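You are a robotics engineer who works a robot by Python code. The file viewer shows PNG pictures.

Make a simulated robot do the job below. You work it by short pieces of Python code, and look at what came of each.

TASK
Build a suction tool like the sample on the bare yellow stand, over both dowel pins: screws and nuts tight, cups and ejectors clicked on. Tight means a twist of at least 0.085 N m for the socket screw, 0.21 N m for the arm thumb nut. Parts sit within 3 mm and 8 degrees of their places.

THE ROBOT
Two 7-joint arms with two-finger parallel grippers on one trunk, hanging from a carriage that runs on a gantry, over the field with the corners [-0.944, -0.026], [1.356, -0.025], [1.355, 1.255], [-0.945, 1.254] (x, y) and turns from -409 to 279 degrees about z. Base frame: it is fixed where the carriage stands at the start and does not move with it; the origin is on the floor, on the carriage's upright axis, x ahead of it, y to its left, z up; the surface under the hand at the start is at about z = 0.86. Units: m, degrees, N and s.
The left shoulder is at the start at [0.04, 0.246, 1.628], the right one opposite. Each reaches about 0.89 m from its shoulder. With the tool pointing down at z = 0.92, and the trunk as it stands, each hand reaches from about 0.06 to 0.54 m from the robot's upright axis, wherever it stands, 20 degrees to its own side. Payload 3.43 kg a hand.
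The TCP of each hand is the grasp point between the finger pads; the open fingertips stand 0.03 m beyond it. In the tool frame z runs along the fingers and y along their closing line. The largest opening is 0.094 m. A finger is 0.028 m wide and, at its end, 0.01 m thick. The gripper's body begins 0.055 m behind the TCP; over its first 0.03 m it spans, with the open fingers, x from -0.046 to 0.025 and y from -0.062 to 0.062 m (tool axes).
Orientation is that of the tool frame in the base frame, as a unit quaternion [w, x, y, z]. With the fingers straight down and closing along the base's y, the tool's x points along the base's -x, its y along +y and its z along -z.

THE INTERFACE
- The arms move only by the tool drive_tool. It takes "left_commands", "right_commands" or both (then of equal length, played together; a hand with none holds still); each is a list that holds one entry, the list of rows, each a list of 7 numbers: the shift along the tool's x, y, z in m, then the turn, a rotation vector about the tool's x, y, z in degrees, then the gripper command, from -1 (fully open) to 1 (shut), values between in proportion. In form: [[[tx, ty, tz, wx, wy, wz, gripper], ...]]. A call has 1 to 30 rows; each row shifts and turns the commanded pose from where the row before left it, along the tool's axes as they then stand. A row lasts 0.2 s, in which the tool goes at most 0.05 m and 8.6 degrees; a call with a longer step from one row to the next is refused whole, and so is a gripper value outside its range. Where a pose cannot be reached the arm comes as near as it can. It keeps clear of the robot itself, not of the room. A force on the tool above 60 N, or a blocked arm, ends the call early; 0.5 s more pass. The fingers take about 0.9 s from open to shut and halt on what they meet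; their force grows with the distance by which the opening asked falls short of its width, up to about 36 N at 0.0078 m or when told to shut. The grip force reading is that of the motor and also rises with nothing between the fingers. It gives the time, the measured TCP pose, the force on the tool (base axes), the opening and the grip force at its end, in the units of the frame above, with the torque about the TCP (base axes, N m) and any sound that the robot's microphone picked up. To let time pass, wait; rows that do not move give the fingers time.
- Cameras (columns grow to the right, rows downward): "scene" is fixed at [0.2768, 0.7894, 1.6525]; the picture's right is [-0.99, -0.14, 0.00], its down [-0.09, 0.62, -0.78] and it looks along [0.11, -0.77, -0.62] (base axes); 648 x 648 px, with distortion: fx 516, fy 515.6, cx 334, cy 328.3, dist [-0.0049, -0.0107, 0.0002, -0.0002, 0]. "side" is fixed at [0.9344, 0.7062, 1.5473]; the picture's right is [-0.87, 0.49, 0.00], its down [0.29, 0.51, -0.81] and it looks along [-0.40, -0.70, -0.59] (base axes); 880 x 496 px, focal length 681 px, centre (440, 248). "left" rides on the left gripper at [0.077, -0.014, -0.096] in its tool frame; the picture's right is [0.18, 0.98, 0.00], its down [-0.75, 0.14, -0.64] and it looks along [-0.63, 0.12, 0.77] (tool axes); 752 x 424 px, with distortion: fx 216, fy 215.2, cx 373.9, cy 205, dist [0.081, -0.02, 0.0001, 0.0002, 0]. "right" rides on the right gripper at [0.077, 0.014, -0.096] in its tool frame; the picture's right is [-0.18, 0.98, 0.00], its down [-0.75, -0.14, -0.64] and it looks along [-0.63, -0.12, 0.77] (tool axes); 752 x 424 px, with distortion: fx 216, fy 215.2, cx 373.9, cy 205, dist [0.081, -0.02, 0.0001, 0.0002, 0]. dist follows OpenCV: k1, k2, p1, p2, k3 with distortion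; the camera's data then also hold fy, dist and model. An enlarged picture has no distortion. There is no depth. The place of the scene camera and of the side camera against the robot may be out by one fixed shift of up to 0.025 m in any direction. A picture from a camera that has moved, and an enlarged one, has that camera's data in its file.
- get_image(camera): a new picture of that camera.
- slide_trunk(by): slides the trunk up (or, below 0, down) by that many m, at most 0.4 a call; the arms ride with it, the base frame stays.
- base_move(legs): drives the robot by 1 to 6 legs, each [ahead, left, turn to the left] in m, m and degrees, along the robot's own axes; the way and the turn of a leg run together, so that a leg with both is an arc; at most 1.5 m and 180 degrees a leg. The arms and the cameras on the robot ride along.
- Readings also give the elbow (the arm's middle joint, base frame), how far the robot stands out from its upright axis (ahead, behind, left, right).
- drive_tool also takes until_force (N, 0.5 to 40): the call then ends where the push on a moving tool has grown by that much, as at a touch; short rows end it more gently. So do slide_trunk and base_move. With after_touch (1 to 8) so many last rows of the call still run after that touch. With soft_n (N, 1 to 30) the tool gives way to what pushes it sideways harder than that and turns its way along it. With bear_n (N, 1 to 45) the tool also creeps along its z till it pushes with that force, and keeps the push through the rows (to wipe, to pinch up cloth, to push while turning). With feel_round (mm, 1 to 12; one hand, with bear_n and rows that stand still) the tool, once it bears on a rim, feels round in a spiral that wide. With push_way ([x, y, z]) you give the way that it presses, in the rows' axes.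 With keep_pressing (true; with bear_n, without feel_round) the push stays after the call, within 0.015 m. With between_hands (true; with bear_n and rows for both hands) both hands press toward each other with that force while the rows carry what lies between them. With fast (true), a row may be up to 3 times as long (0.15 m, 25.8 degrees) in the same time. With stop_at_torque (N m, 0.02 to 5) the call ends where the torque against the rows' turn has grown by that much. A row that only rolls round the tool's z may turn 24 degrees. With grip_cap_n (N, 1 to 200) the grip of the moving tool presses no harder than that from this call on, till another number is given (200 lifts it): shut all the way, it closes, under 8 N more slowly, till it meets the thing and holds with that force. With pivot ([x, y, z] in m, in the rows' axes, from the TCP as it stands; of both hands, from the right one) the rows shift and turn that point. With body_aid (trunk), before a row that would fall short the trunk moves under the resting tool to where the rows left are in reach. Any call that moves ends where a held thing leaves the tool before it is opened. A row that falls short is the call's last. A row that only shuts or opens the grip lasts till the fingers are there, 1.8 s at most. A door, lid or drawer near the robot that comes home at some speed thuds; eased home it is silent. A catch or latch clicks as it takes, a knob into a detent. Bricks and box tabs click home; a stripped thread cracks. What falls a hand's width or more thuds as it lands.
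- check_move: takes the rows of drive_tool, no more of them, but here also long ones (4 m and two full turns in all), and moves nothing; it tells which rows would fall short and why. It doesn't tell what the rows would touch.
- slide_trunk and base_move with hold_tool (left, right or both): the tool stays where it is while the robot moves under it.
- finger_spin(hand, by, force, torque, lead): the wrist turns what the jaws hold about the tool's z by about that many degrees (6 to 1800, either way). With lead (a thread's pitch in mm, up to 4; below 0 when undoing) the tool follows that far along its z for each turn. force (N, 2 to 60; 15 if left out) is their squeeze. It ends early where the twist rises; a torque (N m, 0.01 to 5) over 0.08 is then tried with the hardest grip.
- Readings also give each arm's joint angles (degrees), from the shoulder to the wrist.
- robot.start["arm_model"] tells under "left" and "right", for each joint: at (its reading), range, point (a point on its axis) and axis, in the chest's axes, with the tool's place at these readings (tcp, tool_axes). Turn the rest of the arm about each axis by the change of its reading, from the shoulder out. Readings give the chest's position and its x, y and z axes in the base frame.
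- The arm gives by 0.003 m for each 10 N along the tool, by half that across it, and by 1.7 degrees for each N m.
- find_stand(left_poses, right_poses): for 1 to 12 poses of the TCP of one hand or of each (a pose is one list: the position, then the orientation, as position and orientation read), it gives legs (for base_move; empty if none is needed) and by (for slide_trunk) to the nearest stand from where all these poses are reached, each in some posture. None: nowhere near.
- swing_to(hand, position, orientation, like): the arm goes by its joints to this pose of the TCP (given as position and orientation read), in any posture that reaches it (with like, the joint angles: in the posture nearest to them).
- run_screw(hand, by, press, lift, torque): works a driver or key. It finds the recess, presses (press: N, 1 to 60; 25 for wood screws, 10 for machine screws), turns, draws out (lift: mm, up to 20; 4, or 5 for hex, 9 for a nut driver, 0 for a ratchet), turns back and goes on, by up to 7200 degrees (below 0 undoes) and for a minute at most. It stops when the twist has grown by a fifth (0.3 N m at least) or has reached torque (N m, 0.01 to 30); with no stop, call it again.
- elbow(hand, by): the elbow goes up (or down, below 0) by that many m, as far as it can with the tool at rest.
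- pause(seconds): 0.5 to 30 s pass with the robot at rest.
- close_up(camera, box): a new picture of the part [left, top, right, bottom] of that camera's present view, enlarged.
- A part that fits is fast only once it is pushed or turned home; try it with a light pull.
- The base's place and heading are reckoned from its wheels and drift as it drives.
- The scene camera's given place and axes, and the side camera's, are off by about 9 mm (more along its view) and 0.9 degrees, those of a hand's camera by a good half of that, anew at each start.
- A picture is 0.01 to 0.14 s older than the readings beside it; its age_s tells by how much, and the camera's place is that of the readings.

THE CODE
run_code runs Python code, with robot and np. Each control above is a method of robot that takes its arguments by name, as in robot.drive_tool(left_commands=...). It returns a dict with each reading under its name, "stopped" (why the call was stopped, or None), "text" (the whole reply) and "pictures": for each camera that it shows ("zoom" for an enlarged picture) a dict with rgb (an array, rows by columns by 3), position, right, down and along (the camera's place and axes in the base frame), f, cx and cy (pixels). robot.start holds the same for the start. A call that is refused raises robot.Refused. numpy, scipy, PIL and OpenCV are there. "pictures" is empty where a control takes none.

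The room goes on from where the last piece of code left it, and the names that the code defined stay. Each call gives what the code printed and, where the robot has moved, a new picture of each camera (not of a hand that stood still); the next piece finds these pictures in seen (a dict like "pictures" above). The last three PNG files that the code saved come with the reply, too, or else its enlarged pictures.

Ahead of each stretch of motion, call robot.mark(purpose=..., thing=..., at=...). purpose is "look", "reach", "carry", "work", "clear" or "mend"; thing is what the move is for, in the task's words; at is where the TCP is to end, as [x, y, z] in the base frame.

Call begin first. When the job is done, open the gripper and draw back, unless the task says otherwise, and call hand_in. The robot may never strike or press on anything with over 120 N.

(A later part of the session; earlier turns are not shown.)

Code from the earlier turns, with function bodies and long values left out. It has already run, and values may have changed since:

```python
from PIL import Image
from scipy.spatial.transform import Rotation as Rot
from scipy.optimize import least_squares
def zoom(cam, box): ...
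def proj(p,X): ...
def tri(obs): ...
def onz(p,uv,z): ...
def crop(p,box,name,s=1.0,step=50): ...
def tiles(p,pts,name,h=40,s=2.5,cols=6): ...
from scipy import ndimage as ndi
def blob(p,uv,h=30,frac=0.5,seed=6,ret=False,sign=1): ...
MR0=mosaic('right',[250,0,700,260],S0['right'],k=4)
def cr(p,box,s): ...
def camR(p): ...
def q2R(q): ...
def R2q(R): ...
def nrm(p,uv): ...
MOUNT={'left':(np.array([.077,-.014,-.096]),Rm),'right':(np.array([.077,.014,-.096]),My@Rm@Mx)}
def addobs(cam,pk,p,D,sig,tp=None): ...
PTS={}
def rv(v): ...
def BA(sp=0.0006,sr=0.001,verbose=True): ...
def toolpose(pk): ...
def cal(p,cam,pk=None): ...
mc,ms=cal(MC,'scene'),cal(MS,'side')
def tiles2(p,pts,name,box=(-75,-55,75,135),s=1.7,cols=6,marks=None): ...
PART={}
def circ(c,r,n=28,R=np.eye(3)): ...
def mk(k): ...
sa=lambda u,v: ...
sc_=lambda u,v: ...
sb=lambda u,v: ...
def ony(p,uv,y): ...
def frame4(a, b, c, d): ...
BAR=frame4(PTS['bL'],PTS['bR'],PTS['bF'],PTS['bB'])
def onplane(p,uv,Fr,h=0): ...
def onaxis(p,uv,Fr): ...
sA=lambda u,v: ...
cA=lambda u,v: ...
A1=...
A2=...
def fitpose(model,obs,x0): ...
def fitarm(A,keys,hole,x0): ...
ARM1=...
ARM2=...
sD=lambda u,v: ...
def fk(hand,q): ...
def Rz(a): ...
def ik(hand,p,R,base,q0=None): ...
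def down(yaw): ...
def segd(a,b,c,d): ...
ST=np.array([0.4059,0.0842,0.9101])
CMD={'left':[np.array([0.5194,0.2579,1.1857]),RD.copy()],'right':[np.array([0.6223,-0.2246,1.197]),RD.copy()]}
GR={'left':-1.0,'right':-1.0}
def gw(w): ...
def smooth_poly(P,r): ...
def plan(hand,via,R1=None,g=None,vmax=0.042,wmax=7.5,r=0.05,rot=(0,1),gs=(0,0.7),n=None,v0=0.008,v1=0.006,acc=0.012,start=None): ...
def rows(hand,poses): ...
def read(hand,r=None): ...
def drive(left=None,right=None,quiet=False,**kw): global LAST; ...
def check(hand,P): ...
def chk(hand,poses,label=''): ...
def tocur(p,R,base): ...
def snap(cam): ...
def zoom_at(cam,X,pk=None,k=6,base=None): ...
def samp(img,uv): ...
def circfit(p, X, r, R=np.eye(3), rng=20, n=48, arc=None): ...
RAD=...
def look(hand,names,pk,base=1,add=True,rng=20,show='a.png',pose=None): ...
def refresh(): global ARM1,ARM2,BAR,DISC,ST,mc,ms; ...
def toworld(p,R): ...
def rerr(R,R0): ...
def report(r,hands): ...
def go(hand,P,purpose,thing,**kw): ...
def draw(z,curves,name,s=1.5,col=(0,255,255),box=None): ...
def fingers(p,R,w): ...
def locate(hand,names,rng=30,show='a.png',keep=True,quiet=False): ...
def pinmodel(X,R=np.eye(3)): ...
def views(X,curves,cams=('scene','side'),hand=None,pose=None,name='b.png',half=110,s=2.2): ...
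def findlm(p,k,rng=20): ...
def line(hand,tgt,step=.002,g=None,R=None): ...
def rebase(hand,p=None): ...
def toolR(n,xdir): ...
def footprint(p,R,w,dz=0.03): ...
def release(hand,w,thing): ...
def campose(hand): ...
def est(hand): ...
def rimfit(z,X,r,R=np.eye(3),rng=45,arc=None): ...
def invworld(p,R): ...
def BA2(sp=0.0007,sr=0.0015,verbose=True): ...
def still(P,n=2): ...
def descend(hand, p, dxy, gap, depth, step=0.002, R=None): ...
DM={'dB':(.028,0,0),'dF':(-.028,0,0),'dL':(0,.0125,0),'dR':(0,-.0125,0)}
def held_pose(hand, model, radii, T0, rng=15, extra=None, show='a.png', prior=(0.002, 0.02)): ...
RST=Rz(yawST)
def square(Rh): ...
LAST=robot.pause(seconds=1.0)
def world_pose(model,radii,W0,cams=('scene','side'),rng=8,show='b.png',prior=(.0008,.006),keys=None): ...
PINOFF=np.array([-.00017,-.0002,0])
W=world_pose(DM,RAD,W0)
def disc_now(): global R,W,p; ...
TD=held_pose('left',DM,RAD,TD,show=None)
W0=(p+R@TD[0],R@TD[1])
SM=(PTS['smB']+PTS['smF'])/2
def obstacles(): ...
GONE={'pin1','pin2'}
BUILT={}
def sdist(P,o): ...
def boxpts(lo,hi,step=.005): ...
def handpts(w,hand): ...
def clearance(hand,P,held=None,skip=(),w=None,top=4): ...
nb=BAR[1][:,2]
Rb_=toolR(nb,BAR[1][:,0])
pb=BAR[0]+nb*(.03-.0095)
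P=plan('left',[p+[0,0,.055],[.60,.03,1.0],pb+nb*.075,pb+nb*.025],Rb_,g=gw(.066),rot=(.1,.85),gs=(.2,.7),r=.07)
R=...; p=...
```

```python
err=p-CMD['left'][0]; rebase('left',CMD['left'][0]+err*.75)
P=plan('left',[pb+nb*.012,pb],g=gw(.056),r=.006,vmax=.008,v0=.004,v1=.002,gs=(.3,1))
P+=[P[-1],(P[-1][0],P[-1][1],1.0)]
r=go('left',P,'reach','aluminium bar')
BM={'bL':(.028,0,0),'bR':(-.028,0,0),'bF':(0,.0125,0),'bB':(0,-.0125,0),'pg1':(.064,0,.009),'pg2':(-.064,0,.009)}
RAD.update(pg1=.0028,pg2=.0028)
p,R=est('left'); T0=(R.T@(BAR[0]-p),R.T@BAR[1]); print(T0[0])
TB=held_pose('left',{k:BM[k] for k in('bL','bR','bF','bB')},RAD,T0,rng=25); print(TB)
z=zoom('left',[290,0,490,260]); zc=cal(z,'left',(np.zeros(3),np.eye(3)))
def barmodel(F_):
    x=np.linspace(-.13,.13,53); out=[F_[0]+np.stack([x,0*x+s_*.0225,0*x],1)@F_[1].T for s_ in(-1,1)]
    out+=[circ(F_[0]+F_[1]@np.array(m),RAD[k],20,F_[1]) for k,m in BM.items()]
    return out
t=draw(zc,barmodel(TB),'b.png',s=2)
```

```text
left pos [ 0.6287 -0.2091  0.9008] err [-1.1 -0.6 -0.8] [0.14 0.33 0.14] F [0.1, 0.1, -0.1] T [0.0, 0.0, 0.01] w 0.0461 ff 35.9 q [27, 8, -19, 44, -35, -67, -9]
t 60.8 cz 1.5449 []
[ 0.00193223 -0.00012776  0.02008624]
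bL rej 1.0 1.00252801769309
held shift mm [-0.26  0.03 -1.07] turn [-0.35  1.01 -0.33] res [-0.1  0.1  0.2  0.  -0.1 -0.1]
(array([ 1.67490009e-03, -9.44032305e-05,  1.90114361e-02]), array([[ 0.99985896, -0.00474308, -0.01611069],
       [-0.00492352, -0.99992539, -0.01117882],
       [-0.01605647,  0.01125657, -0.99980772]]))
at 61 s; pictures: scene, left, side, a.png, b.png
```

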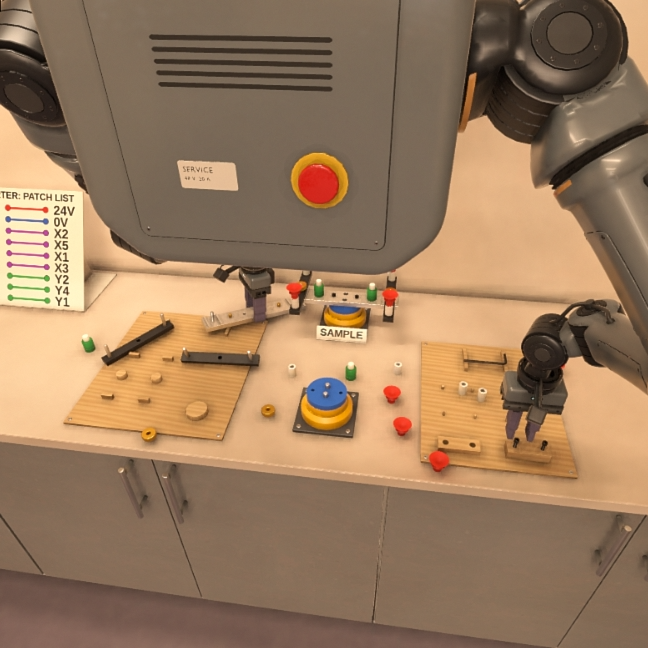

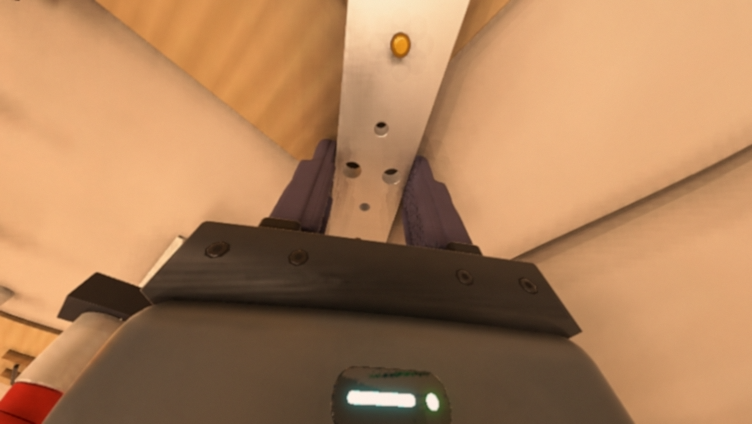

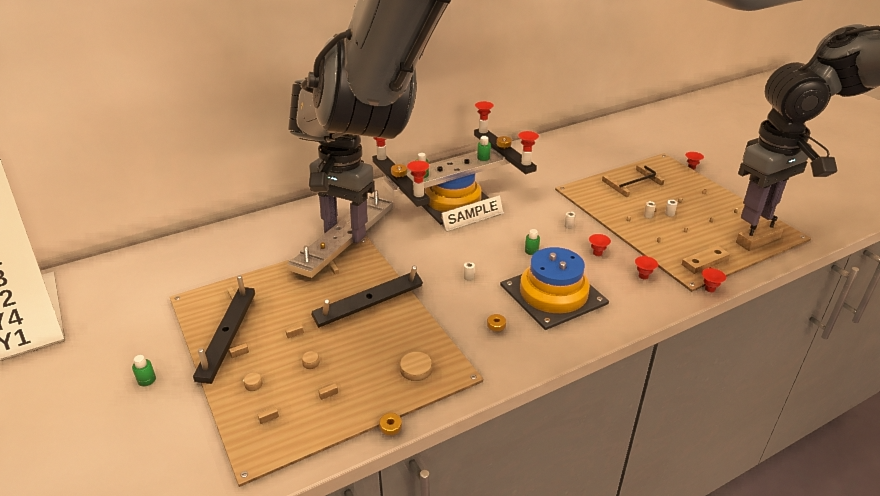

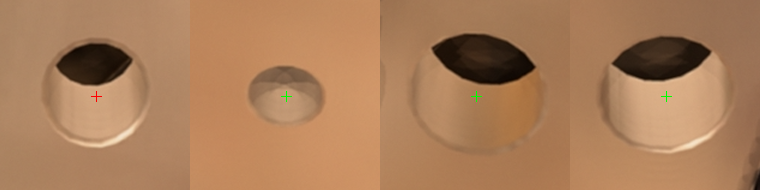

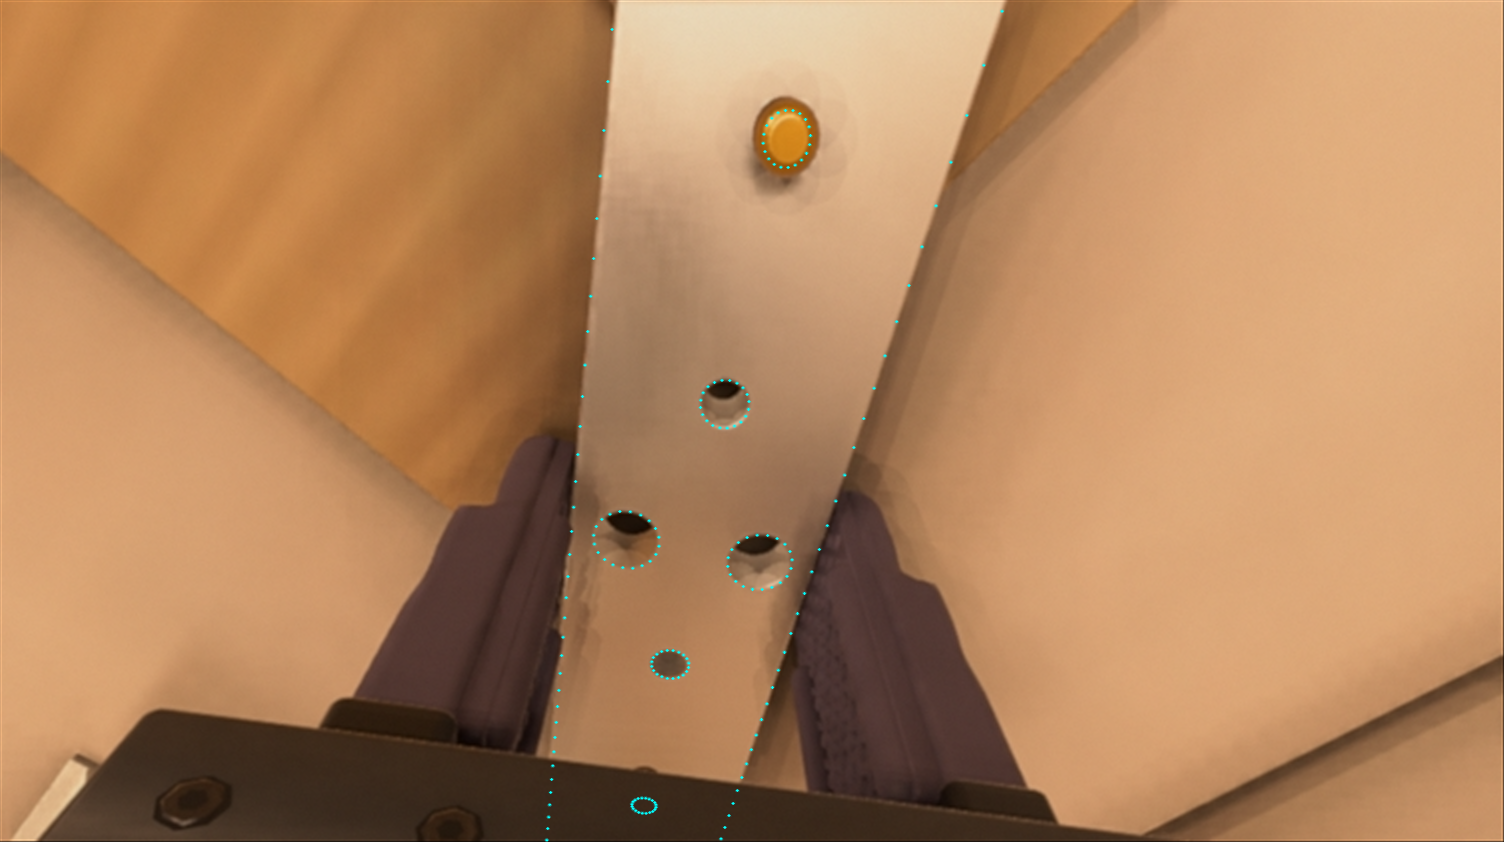

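```python
TB=(np.array([.0017,-.0001,.0195]),square(TB[1]))
hb=np.vstack([boxpts((-.13,-.023,-.012),(.13,.023,.004),.01)]+[boxpts((s_*.108-.004,-.004,0),(s_*.108+.004,.004,.027)) for s_ in(-1,1)])@TB[1].T+TB[0]
GONE|={'bar'}
p=CMD['left'][0]; Rt=rv(np.radians([-.1,-.3,-.14]))@RST@TB[1].T
tgt=ST+[0,0,.0198+.008+.012]-Rt@TB[0]
P=plan('left',[p+[.002,0,.016],p+[.05,.012,.03],[.69,-.03,.995],tgt+[0,0,.022],tgt],Rt,rot=(.2,.8),r=.07,v0=.003,v1=.003,acc=.006,vmax=.035)
print([round(float(q[0][2]),3) for q in P])
c=clearance('left',P,hb,skip=['table','LB'],w=.046,top=6)
if c>.004:
    r=go('left',still(P,1),'carry','aluminium bar')
```

```text
[0.907, 0.916, 0.923, 0.931, 0.941, 0.953, 0.965, 0.977, 0.987, 0.993, 0.994, 0.994, 0.993, 0.993, 0.992, 0.992, 0.991, 0.988, 0.984, 0.974, 0.969]
21 rows; clearance mm: [('stand', np.float64(15.6), 20), ('smbar', np.float64(20.6), 1), ('arm1p-1', np.float64(23.3), 4), ('smarm1', np.float64(24.8), 1), ('arm1', np.float64(30.8), 3), ('smcup11', np.float64(32.0), 0)]
left pos [0.4039 0.0821 0.9672] err [-0.5 -1.5 -1.4] [-0.02 -0.16  0.16] F [-0.5, 0.1, -4.4] T [-0.01, -0.02, 0.0] w 0.0461 ff 36.2 q [-3, 8, -47, 96, -57, -86, 13]
t 65.4 cz 1.5451 []
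at 65 s; pictures: scene, left, side
```

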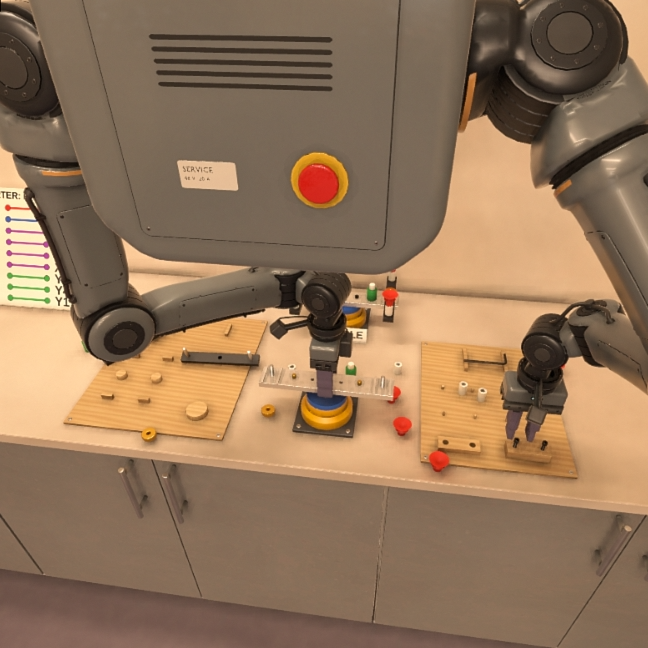

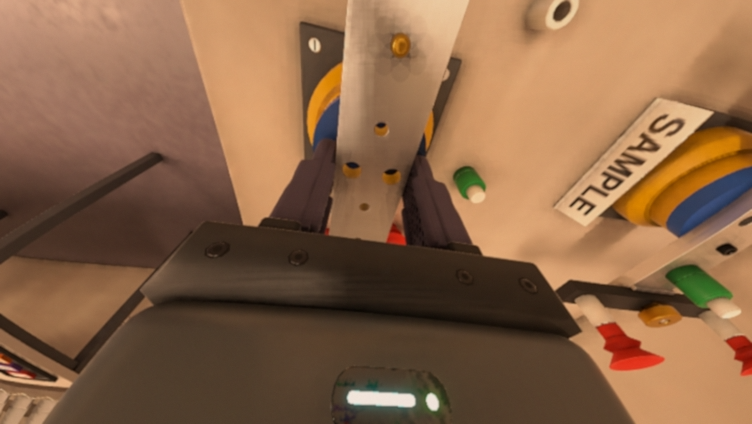

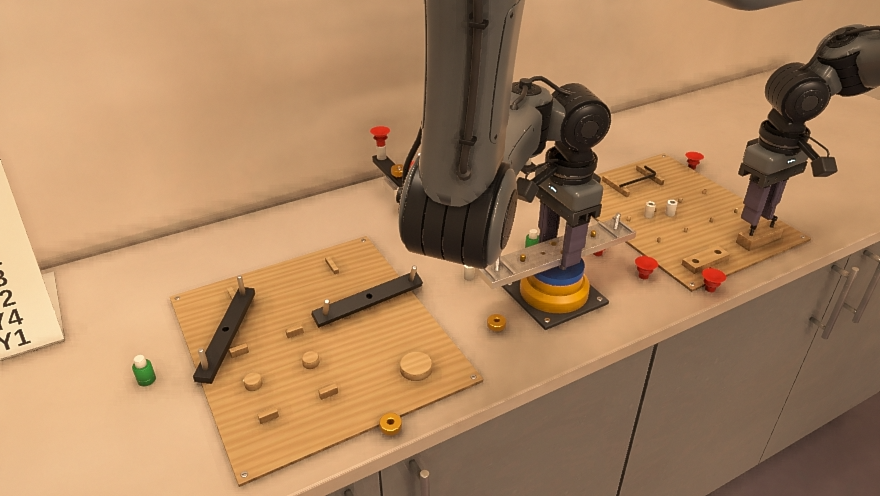

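```python
def zoom_wide(cam,X,k,pose=None): return zoom_at(cam,X,pose,k=k)
def pegblob(z,X):
    uv=proj(z,X); u,v=int(uv[0]),int(uv[1]); h=40; im=z['rgb'][v-h:v+h,u-h:u+h].astype(float)
    sat=1-im[...,2]/(im[...,0]+1); bg=np.median(sat); m=ndi.binary_fill_holes(ndi.binary_closing(sat>(bg+np.percentile(sat,98))/2,iterations=2))
    lab,nn=ndi.label(m); sz=ndi.sum(m,lab,range(1,nn+1)); m=lab==1+np.argmax(sz); yy,xx=np.nonzero(m)
    return np.array([xx.mean()+u-h,yy.mean()+v-h]),m.sum()
for c,z_ in(('side',ms),('scene',mc)):
    for sx in(1,-1):
        X=BAR[0]+BAR[1]@[sx*.064,0,.0043]; uv,a=pegblob(z_,X); print(c,sx,(uv-proj(z_,X)).round(1),a)
def bar_now(W0,holes=('bL','bR'),show='b.png'):
    obs=[];Z=[]
    for c in('scene','side'):
        for sx in(1,-1):
            m=np.array([sx*.064,0,.0043]); X=W0[0]+W0[1]@m; z=zoom_at(c,X); uv,a=pegblob(z,X); obs.append((z,m,uv)); Z.append(z)
            k='bL' if sx>0 else 'bR'
            if k in holes:
                m=np.array(BM[k]); uv,ok,e=circfit(z,W0[0]+W0[1]@m,.0038,W0[1],rng=12)
                if ok>.8 and e<.7: obs.append((z,m,uv))
                else: print(c,k,'rej')
    def res(x): return np.concatenate([(proj(z,W0[0]+x[:3]+rv(x[3:])@W0[1]@m)-uv)/.5 for z,m,uv in obs]+[x[:3]/.003,x[3:]/[.003,.02,.02]])
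    s=least_squares(res,np.zeros(6),x_scale=.001,loss='soft_l1'); W=(W0[0]+s.x[:3],rv(s.x[3:])@W0[1])
    print('res',s.fun[:-6].round(1),'\nbar vs stand',((W[0]-ST)*1000).round(2),rerr(W[1],RST))
    if show:
        ims=[draw(z,barmodel(W),None,s=1.0) for z in Z]; Image.fromarray(np.vstack([np.hstack([ims[0][150:500],ims[1][150:500],np.zeros((350,464,3),np.uint8)]),np.hstack(ims[2:])])).save(show)
    return W
p,R=est('left'); W=bar_now((p+R@TB[0],R@TB[1]))
p,R=locate('left',['st_fl','smF','smB']); print('hand cam',((p+R@TB[0]-ST)*1000).round(2))
```

```text
side 1 [-0.2 -0.5] 1047
side -1 [0.  0.1] 875
scene 1 [-13.5 -20.2] 218
scene -1 [ 0.1 -0.1] 420
side bR rej
res [ 0.4  0.3  0.5  0.8 -0.7 -0.2 -0.5  0.2 -0.4 -0.5  0.5 -0.2 -0.3 -0.1] 
bar vs stand [-0.43 -1.97 38.52] [-0.09 -0.47 -0.41]
L27 used {'st_fl': 0.0} 
  true [0.4044 0.082  0.9671] vs read [ 0.5 -0.1 -0.1] vs cmd [-0.   -1.61 -1.51] [-0.02 -0.17  0.15]
hand cam [ 0.06 -1.61 38.3 ]
at 65 s; pictures: b.png, a.png
```

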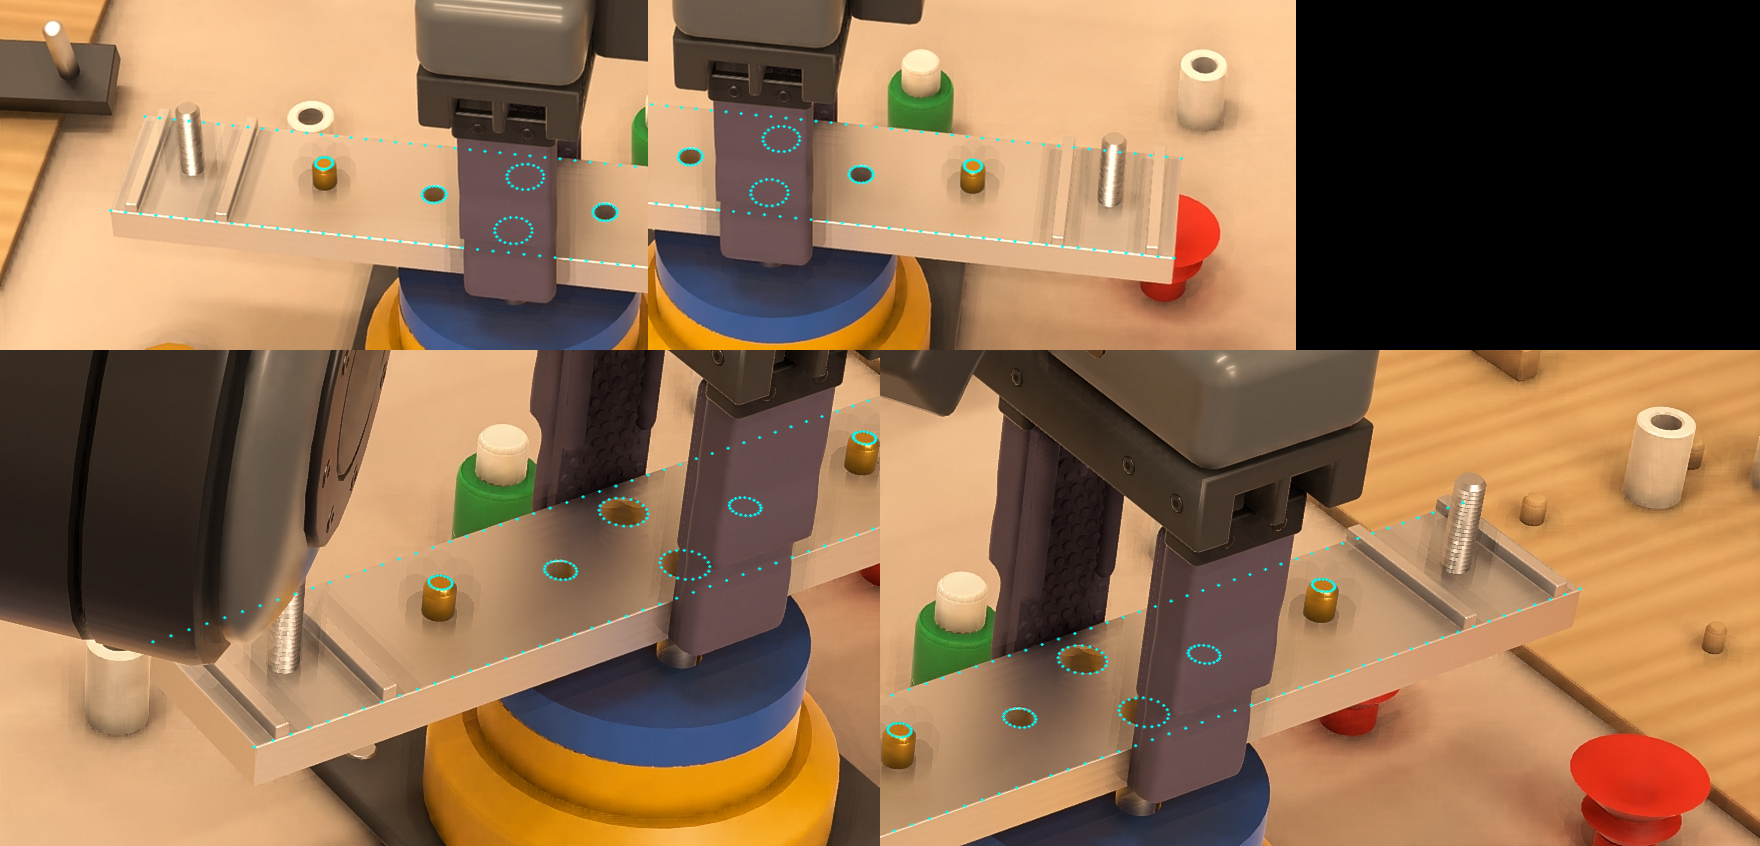

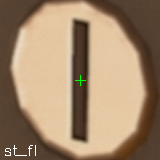

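```python
def descend(hand,p,dxy,gap,depth,step=.002,R=None,n0=3):
    # from true pose p: correct sideways over the first 60 % of the gap, then straight down
    rebase(hand,p); R0=CMD[hand][1]; R=R0 if R is None else R; g=GR[hand]; d=np.r_[dxy[:2],0]; w=Rot.from_matrix(R@R0.T).as_rotvec()
    z0=gap*.6
    P=[(p+(d-[0,0,z0])*i/n0,rv(w*i/n0)@R0,g) for i in range(1,n0+1)]
    n=int(np.ceil((gap+depth-z0)/step))
    return P+[(p+d-[0,0,z0+(gap+depth-z0)*i/n],R,g) for i in range(1,n+1)]
Rn=rv(np.radians([.09,.42,.33]))@CMD['left'][1]
r=go('left',descend('left',p,np.array([.0004,.0016]),.0067,.0078+.005,R=Rn),'carry','aluminium bar',until_force=8)
p,R=est('left'); W=bar_now((p+R@TB[0],R@TB[1]))
```

```text
STOPPED: stopped in row 11 (left hand): the force on the tool changed by as much as was asked; the commanded pose now lies on the row's line, as far along as the tool got
left pos [0.4041 0.0841 0.9536] err [-0.7  0.5  6. ] [ 0.12 -0.01 -0.18] F [0.7, -0.1, -3.4] T [0.01, -0.03, 0.0] w 0.0461 ff 35.7 q [0, 10, -50, 93, -54, -82, 14]
t 68.3 cz 1.545 ["stopped in row 11 (left hand): the force on the tool changed by as much as was asked; the commanded pose now lies on the row's line, as far along as the tool got"]
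side bR rej
res [ 0.1 -0.6  0.1 -0.1 -0.2 -0.4  0.  -0.1 -0.4  0.1  1.3  0.4 -0.1  0.2] 
bar vs stand [-0.63  0.12 23.6 ] [ 0.14  0.03 -0.46]
at 68 s; pictures: scene, left, side, b.png
```

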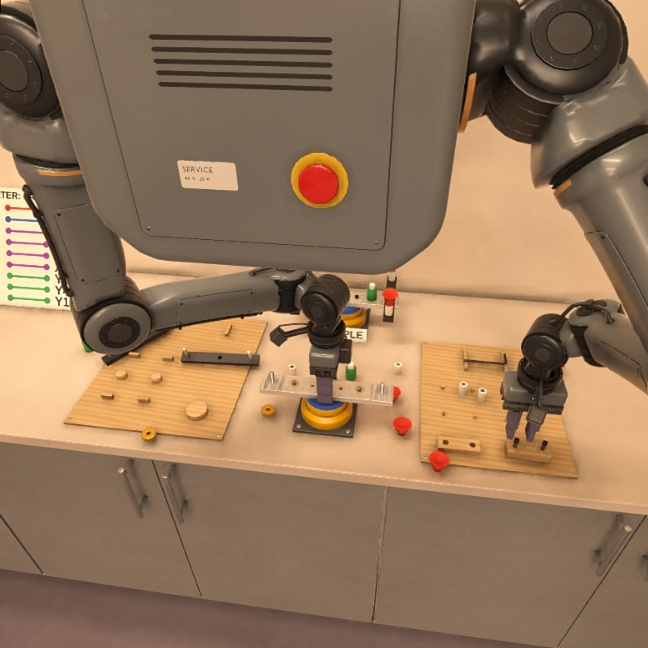

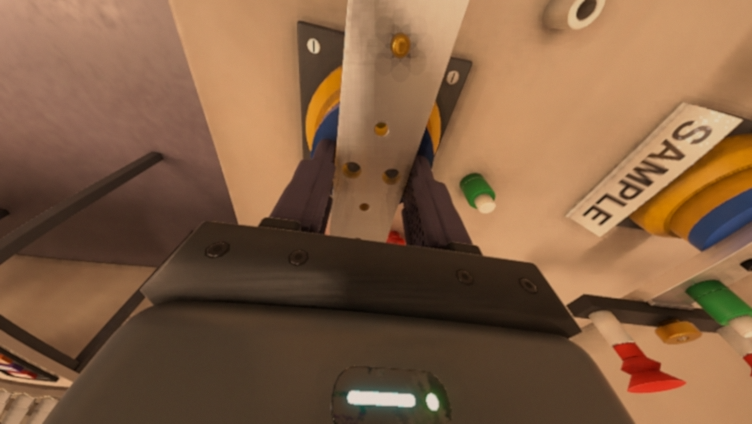

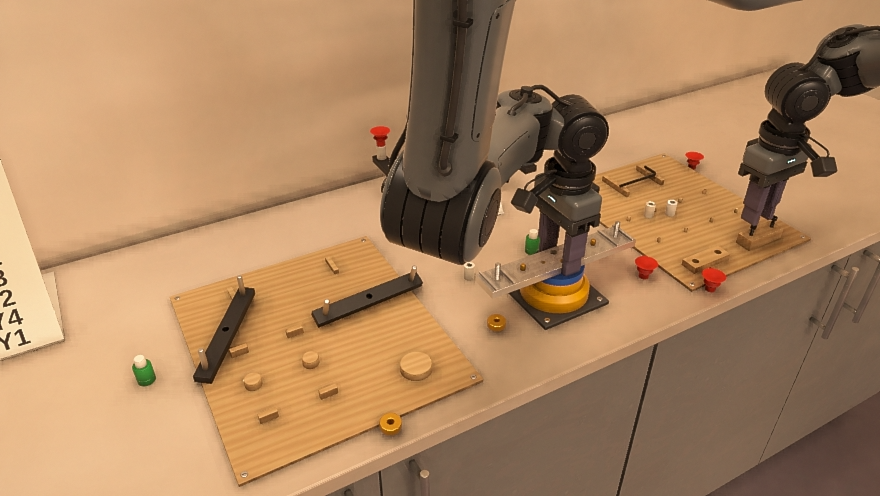

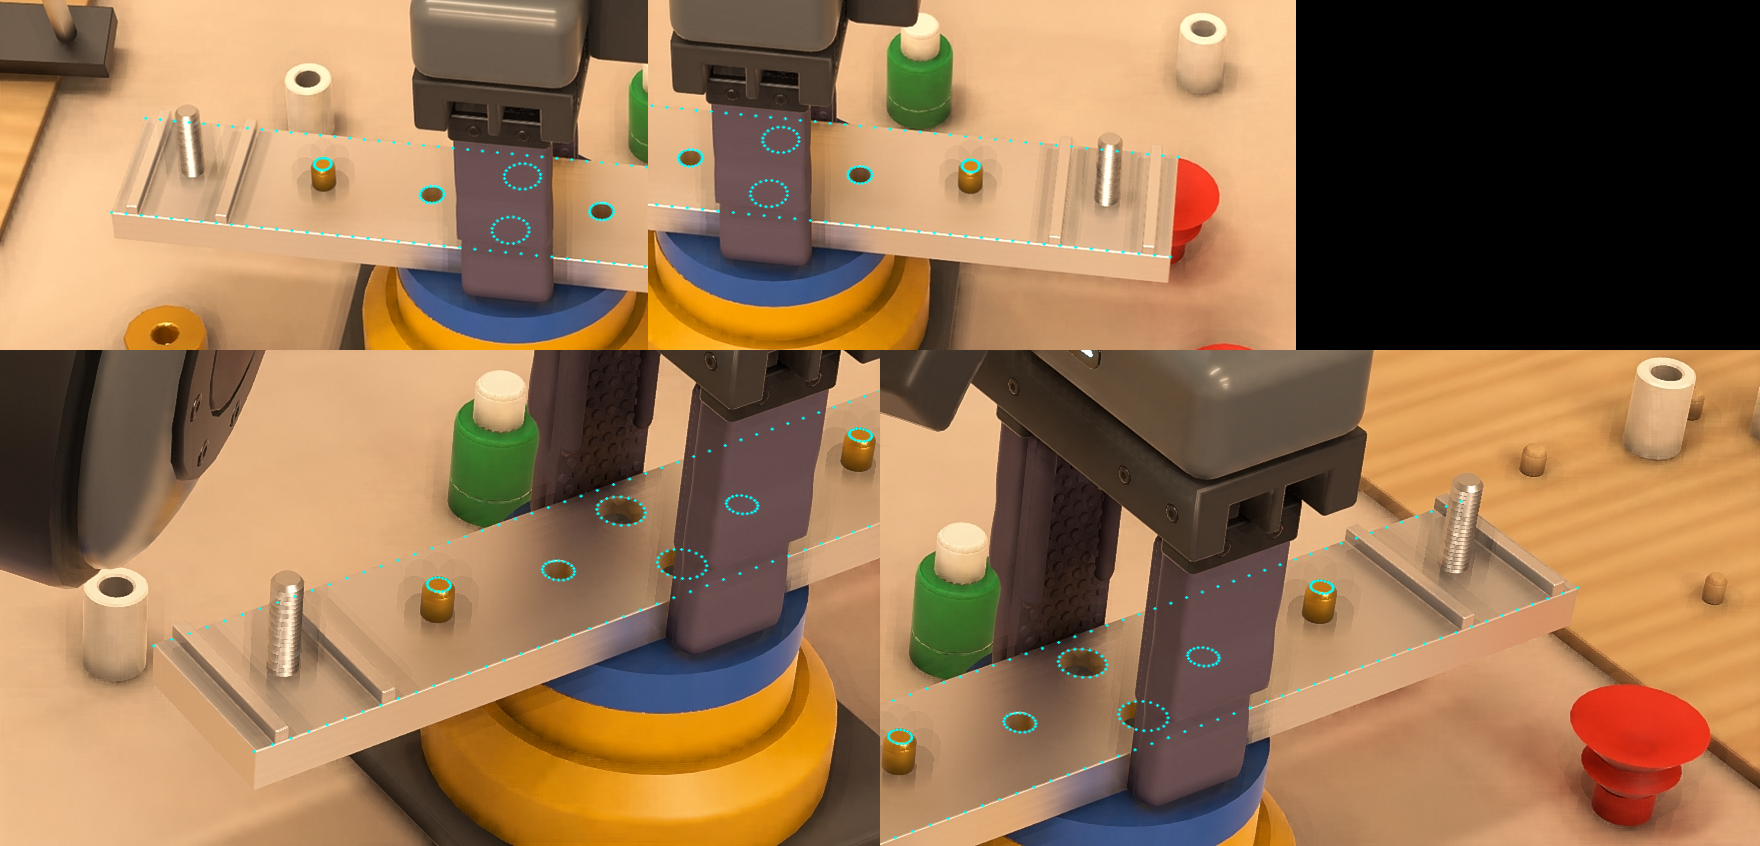

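```python
rebase('left',p); Rn=Rz(.4)@CMD['left'][1]
r=go('left',line('left',p+[.0005,0,0],.0003,R=Rn),'carry','aluminium bar')
p,R=est('left'); W=bar_now((p+R@TB[0],R@TB[1]),show=None); Image.new('RGB',(8,8)).save('a.png')
```

```text
left pos [0.4043 0.0855 0.9533] err [0.4 1.8 0.1] [ 0.12 -0.   -0.23] F [0.7, -0.2, -4.0] T [-0.01, 0.02, -0.01] w 0.0461 ff 35.5 q [0, 10, -51, 94, -54, -82, 15]
t 69.0 cz 1.5451 []
side bR rej
res [ 0.4 -0.2  0.5  0.3 -0.5 -0.8 -0.5 -0.2 -0.4 -0.1  1.2  0.2 -0.1  0.5] 
bar vs stand [-0.45  1.25 23.68] [0.1  0.   0.06]
at 69 s; pictures: scene, side, a.png
```

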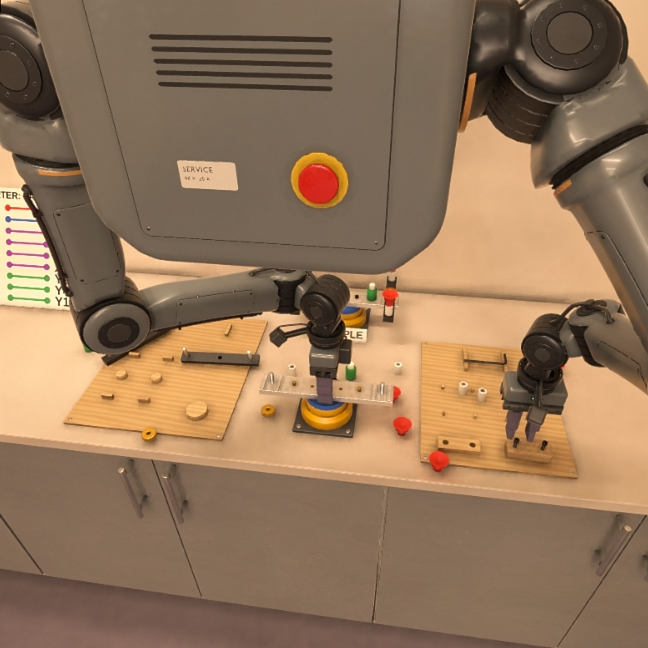

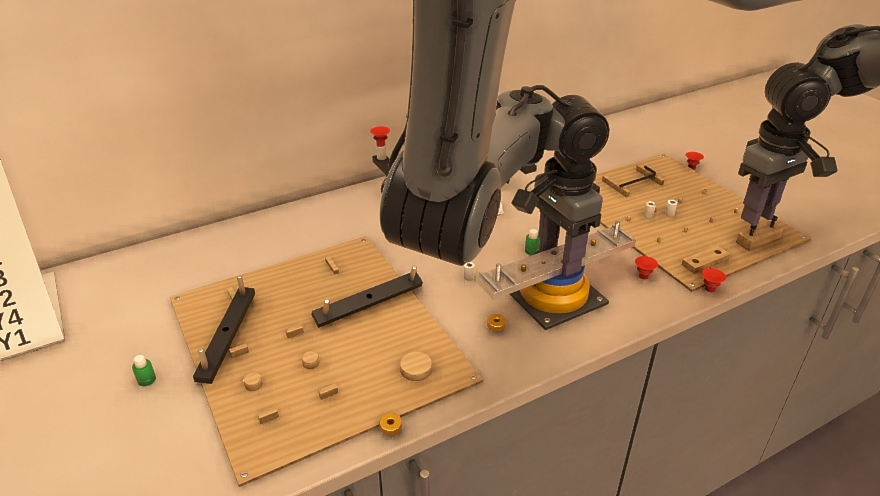

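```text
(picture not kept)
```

```python
print(LAST['left_joint angles'],LAST['chest position'])
c=CMD['left'][0]
r=go('left',line('left',c+[.0002,-.0009,0],.0006),'carry','aluminium bar'); print(LAST['left_joint angles'],LAST['chest position'])
p,R=est('left'); W=bar_now((p+R@TB[0],R@TB[1]),show=None); Image.new('RGB',(8,8)).save('a.png')
```

```text
[-0.4, 9.9, -50.7, 93.5, -53.7, -82.5, 14.8] [0.4133, 0.3034, 1.5451]
left pos [0.4051 0.0836 0.9544] err [1.  0.8 1.2] [ 0.12 -0.   -0.23] F [0.7, 0.6, -3.6] T [-0.01, -0.01, 0.0] w 0.0461 ff 36.0 q [0, 10, -50, 93, -54, -82, 15]
t 69.8 cz 1.5451 []
[-0.4, 9.8, -50.4, 93.4, -53.9, -82.5, 14.6] [0.4132, 0.3035, 1.5451]
side bR rej
res [ 0.2 -0.3  0.4  0.4 -0.2 -0.6 -0.5 -0.1 -0.5 -0.1  1.5  0.2 -0.1  0.3] 
bar vs stand [-0.16  0.22 23.71] [0.01 0.05 0.03]
at 70 s; pictures: scene, side, a.png
```

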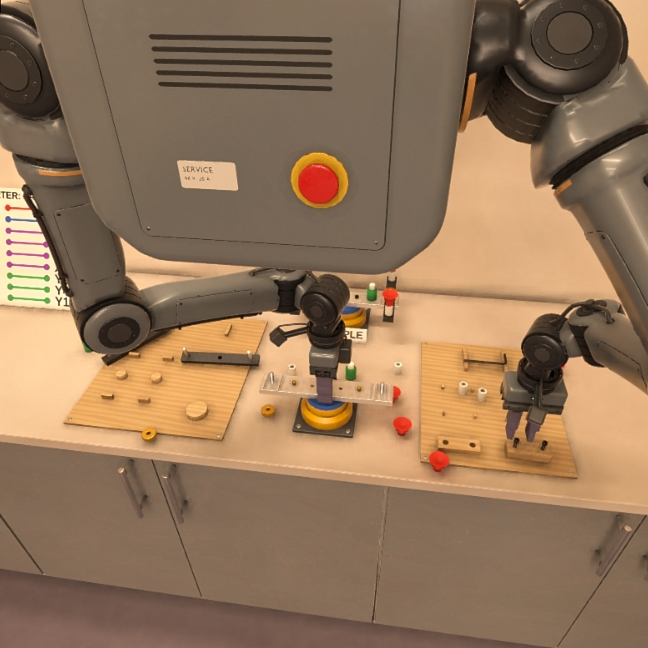

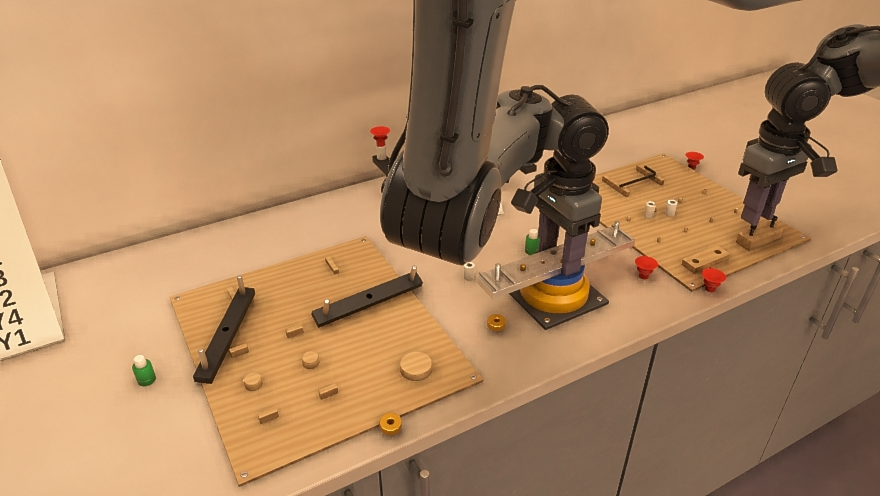

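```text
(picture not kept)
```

```python
refresh()
ARM1=fitarm(A1,{'pB':(-1,0),'pF':(1,0),'cFl':(1,-1),'cFr':(1,1),'cBr':(-1,1),'bFr':(1,1),'bBr':(-1,1)},PTS['a1h'],list(PTS['a1h'])+[0,0,1.1])
ARM2=fitarm(A2,{'pL':(1,0),'pR':(-1,0),'cLb':(1,-1),'cLf':(1,1),'cRf':(-1,1),'bLf':(1,1),'bRf':(-1,1)},PTS['a2h'],list(PTS['a2h'])+[0,0,0])
mr0=cal(MR0,'right','R0')
for uv in[(696,228),(684,344)]:
    X=onz(mr0,np.array(uv)/.75,.872); print(X,ARM2[1].T@(X-ARM2[0]))
def armgrasp(F_,depth): 
    n=F_[1][:,2]; return F_[0]+n*(.03-depth),toolR(n,F_[1][:,0])
pa2,Ra2=armgrasp(ARM2,.0062); pa1,Ra1=armgrasp(ARM1,.0068)
for nm,(a,b) in(('2',(pa2,Ra2)),('1',(pa1,Ra1))):
    fp=footprint(a,b,.031); print(nm,'lowest finger point over board mm',(np.concatenate(fp)[:,2].min()-(ST[2]-.044))*1000)
fp=footprint(pa2,Ra2,.031)+footprint(pa1,Ra1,.036)
draw(ms,fp,'a.png',s=1,box=(400,1550,1900,2350))
draw(mr0,fp,'b.png',s=2.5,box=(820,80,1140,600))
```

```text
[-0.7  0.1 -0.   0.   1.   0.2 -1.  -0.3 -0.1  0.2  0.2 -1.5 -0.6 -0.6
  0.2  0.9 -0.   0.2 -0.4 -0.3 -0.2 -0.3 -0.5  1.2  0.4 -0.1 -0.2 -0.2
 -1.1 -0.1 -0.6] [0.0877 0.0119 0.0113 0.0721 0.0355]
[ 0.2 -0.  -0.4 -0.3  0.2  0.5 -0.1 -0.1  0.1 -0.1  0.6 -0.6  1.1 -0.4
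 -0.8  0.1  0.2 -0.8 -1.4 -0.9 -0.7  0.4 -0.7 -0.3  0.2 -0.4  0.1  0.6
 -0.2 -0.1 -1.2] [0.0877 0.0118 0.0116 0.0721 0.0353]
[ 0.64100426 -0.04856483  0.872     ] [-0.02553456 -0.01331636 -0.01439267]
[ 0.70491328 -0.04751792  0.872     ] [ 0.03831045 -0.01606616 -0.01570158]
2 lowest finger point over board mm -0.0868469623954704
1 lowest finger point over board mm 8.245916402410236
at 70 s; pictures: a.png, b.png
```

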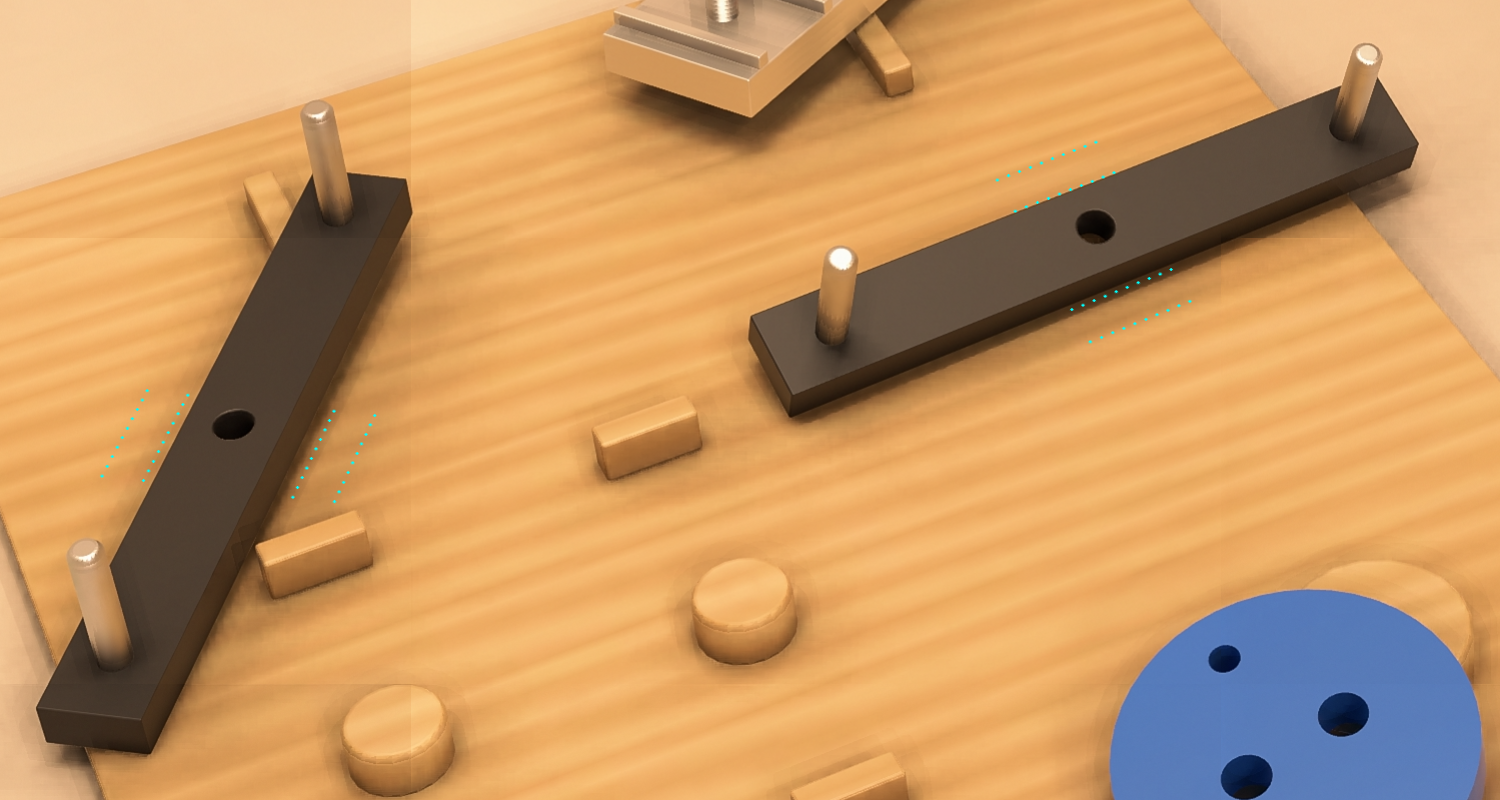

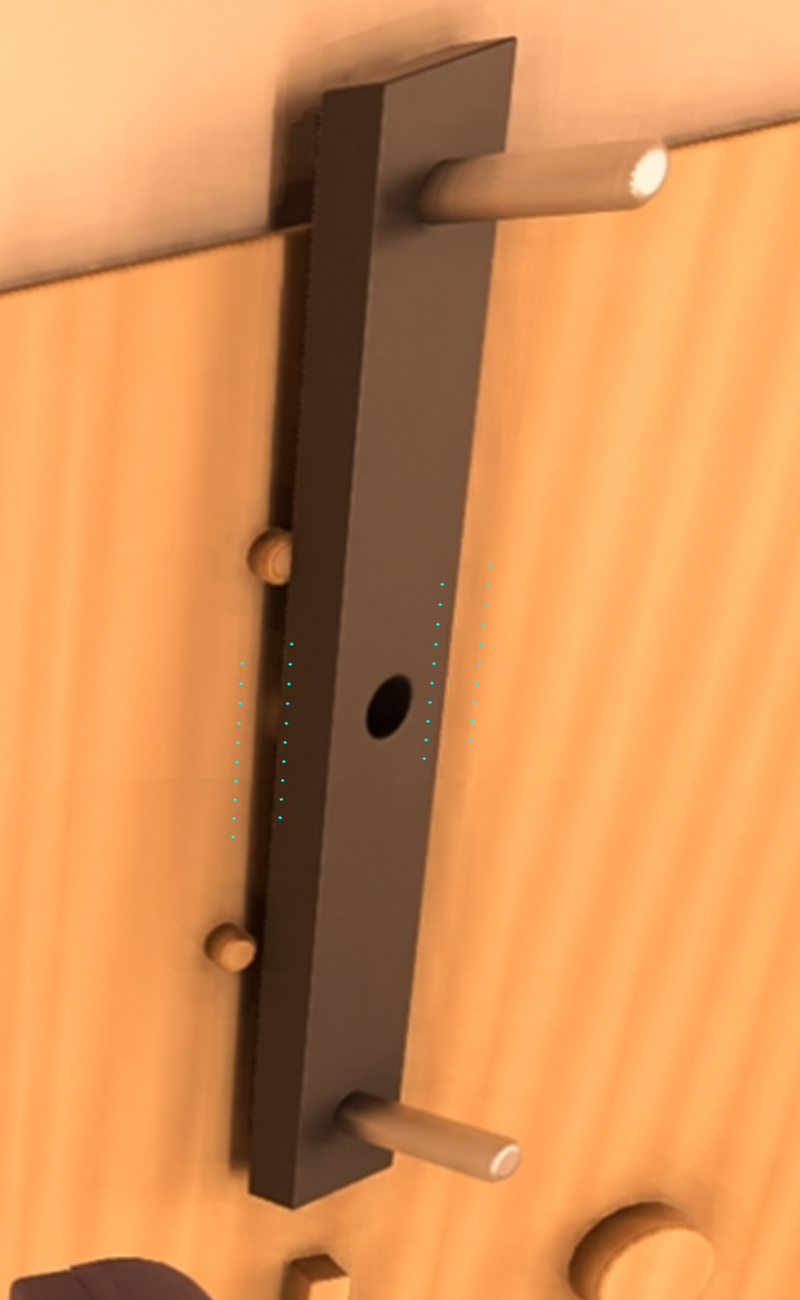

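```python
BARW=W
rebase('left',p)
release('left',.060,'aluminium bar')
def built_bar():
    BUILT['mybar']=('b',BARW[0]-[0,0,.006],(.13,.023,.006),BARW[1])
    for sx in(1,-1):
        BUILT['stud%d'%sx]=('c',BARW[0]+BARW[1]@[sx*.108,0,.027],.004,.027); BUILT['peg%d'%sx]=('c',BARW[0]+BARW[1]@[sx*.064,0,.009],.004,.009)
built_bar()
p=CMD['left'][0]; n2=ARM2[1][:,2]
P=plan('left',[p+[0,0,.065],pa2+n2*.10,pa2+n2*.022],Ra2,g=gw(.032),rot=(.15,.8),gs=(.25,.7),r=.05,v1=.004,acc=.01)
if clearance('left',P,skip=['stand'],top=5)>.003:
    r=go('left',P,'reach','first black arm')
    pL,RL=locate('left',['a2h','LB_br','st_bl','st_fl','smF','smB'],rng=40)
    BARW=bar_now(BARW); built_bar()
```

```text
left pos [0.405  0.0835 0.9544] err [ 0.4 -0.3  0.2] [ 0.12 -0.   -0.23] F [0.1, 0.2, 0.4] T [-0.03, 0.0, 0.02] w 0.0599 ff 0.0 q [0, 10, -50, 93, -54, -82, 15]
t 70.8 cz 1.5451 []
13 rows; clearance mm: [('mybar', np.float64(6.8), 0), ('stud1', np.float64(12.3), 5), ('arm2', np.float64(16.3), 12), ('LB', np.float64(20.2), 12), ('table', np.float64(26.2), 12)]
left pos [ 0.6645 -0.012   0.9195] err [ 0.4  0.4 -3.6] [ 0.28 -0.07 -0.03] F [0.1, 0.4, 0.4] T [0.01, -0.01, -0.01] w 0.0317 ff 0.1 q [13, 52, -75, 101, -6, -51, -2]
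t 74.1 cz 1.5451 []
L28 used {'LB_br': 0.1} 
  true [ 0.6642 -0.0119  0.9197] vs read [-0.3  0.   0.2] vs cmd [ 0.1   0.43 -3.36] [ 0.27 -0.06 -0.05]
res [ 0.3  0.1  0.4  0.2 -0.7 -0.5 -0.3 -0.2  0.  -0.2  0.1  0.1  0.1  0.1
 -0.   0.3] 
bar vs stand [-0.15 -0.04 23.72] [0.01 0.02 0.07]
at 74 s; pictures: scene, left, side, a.png, b.png
```

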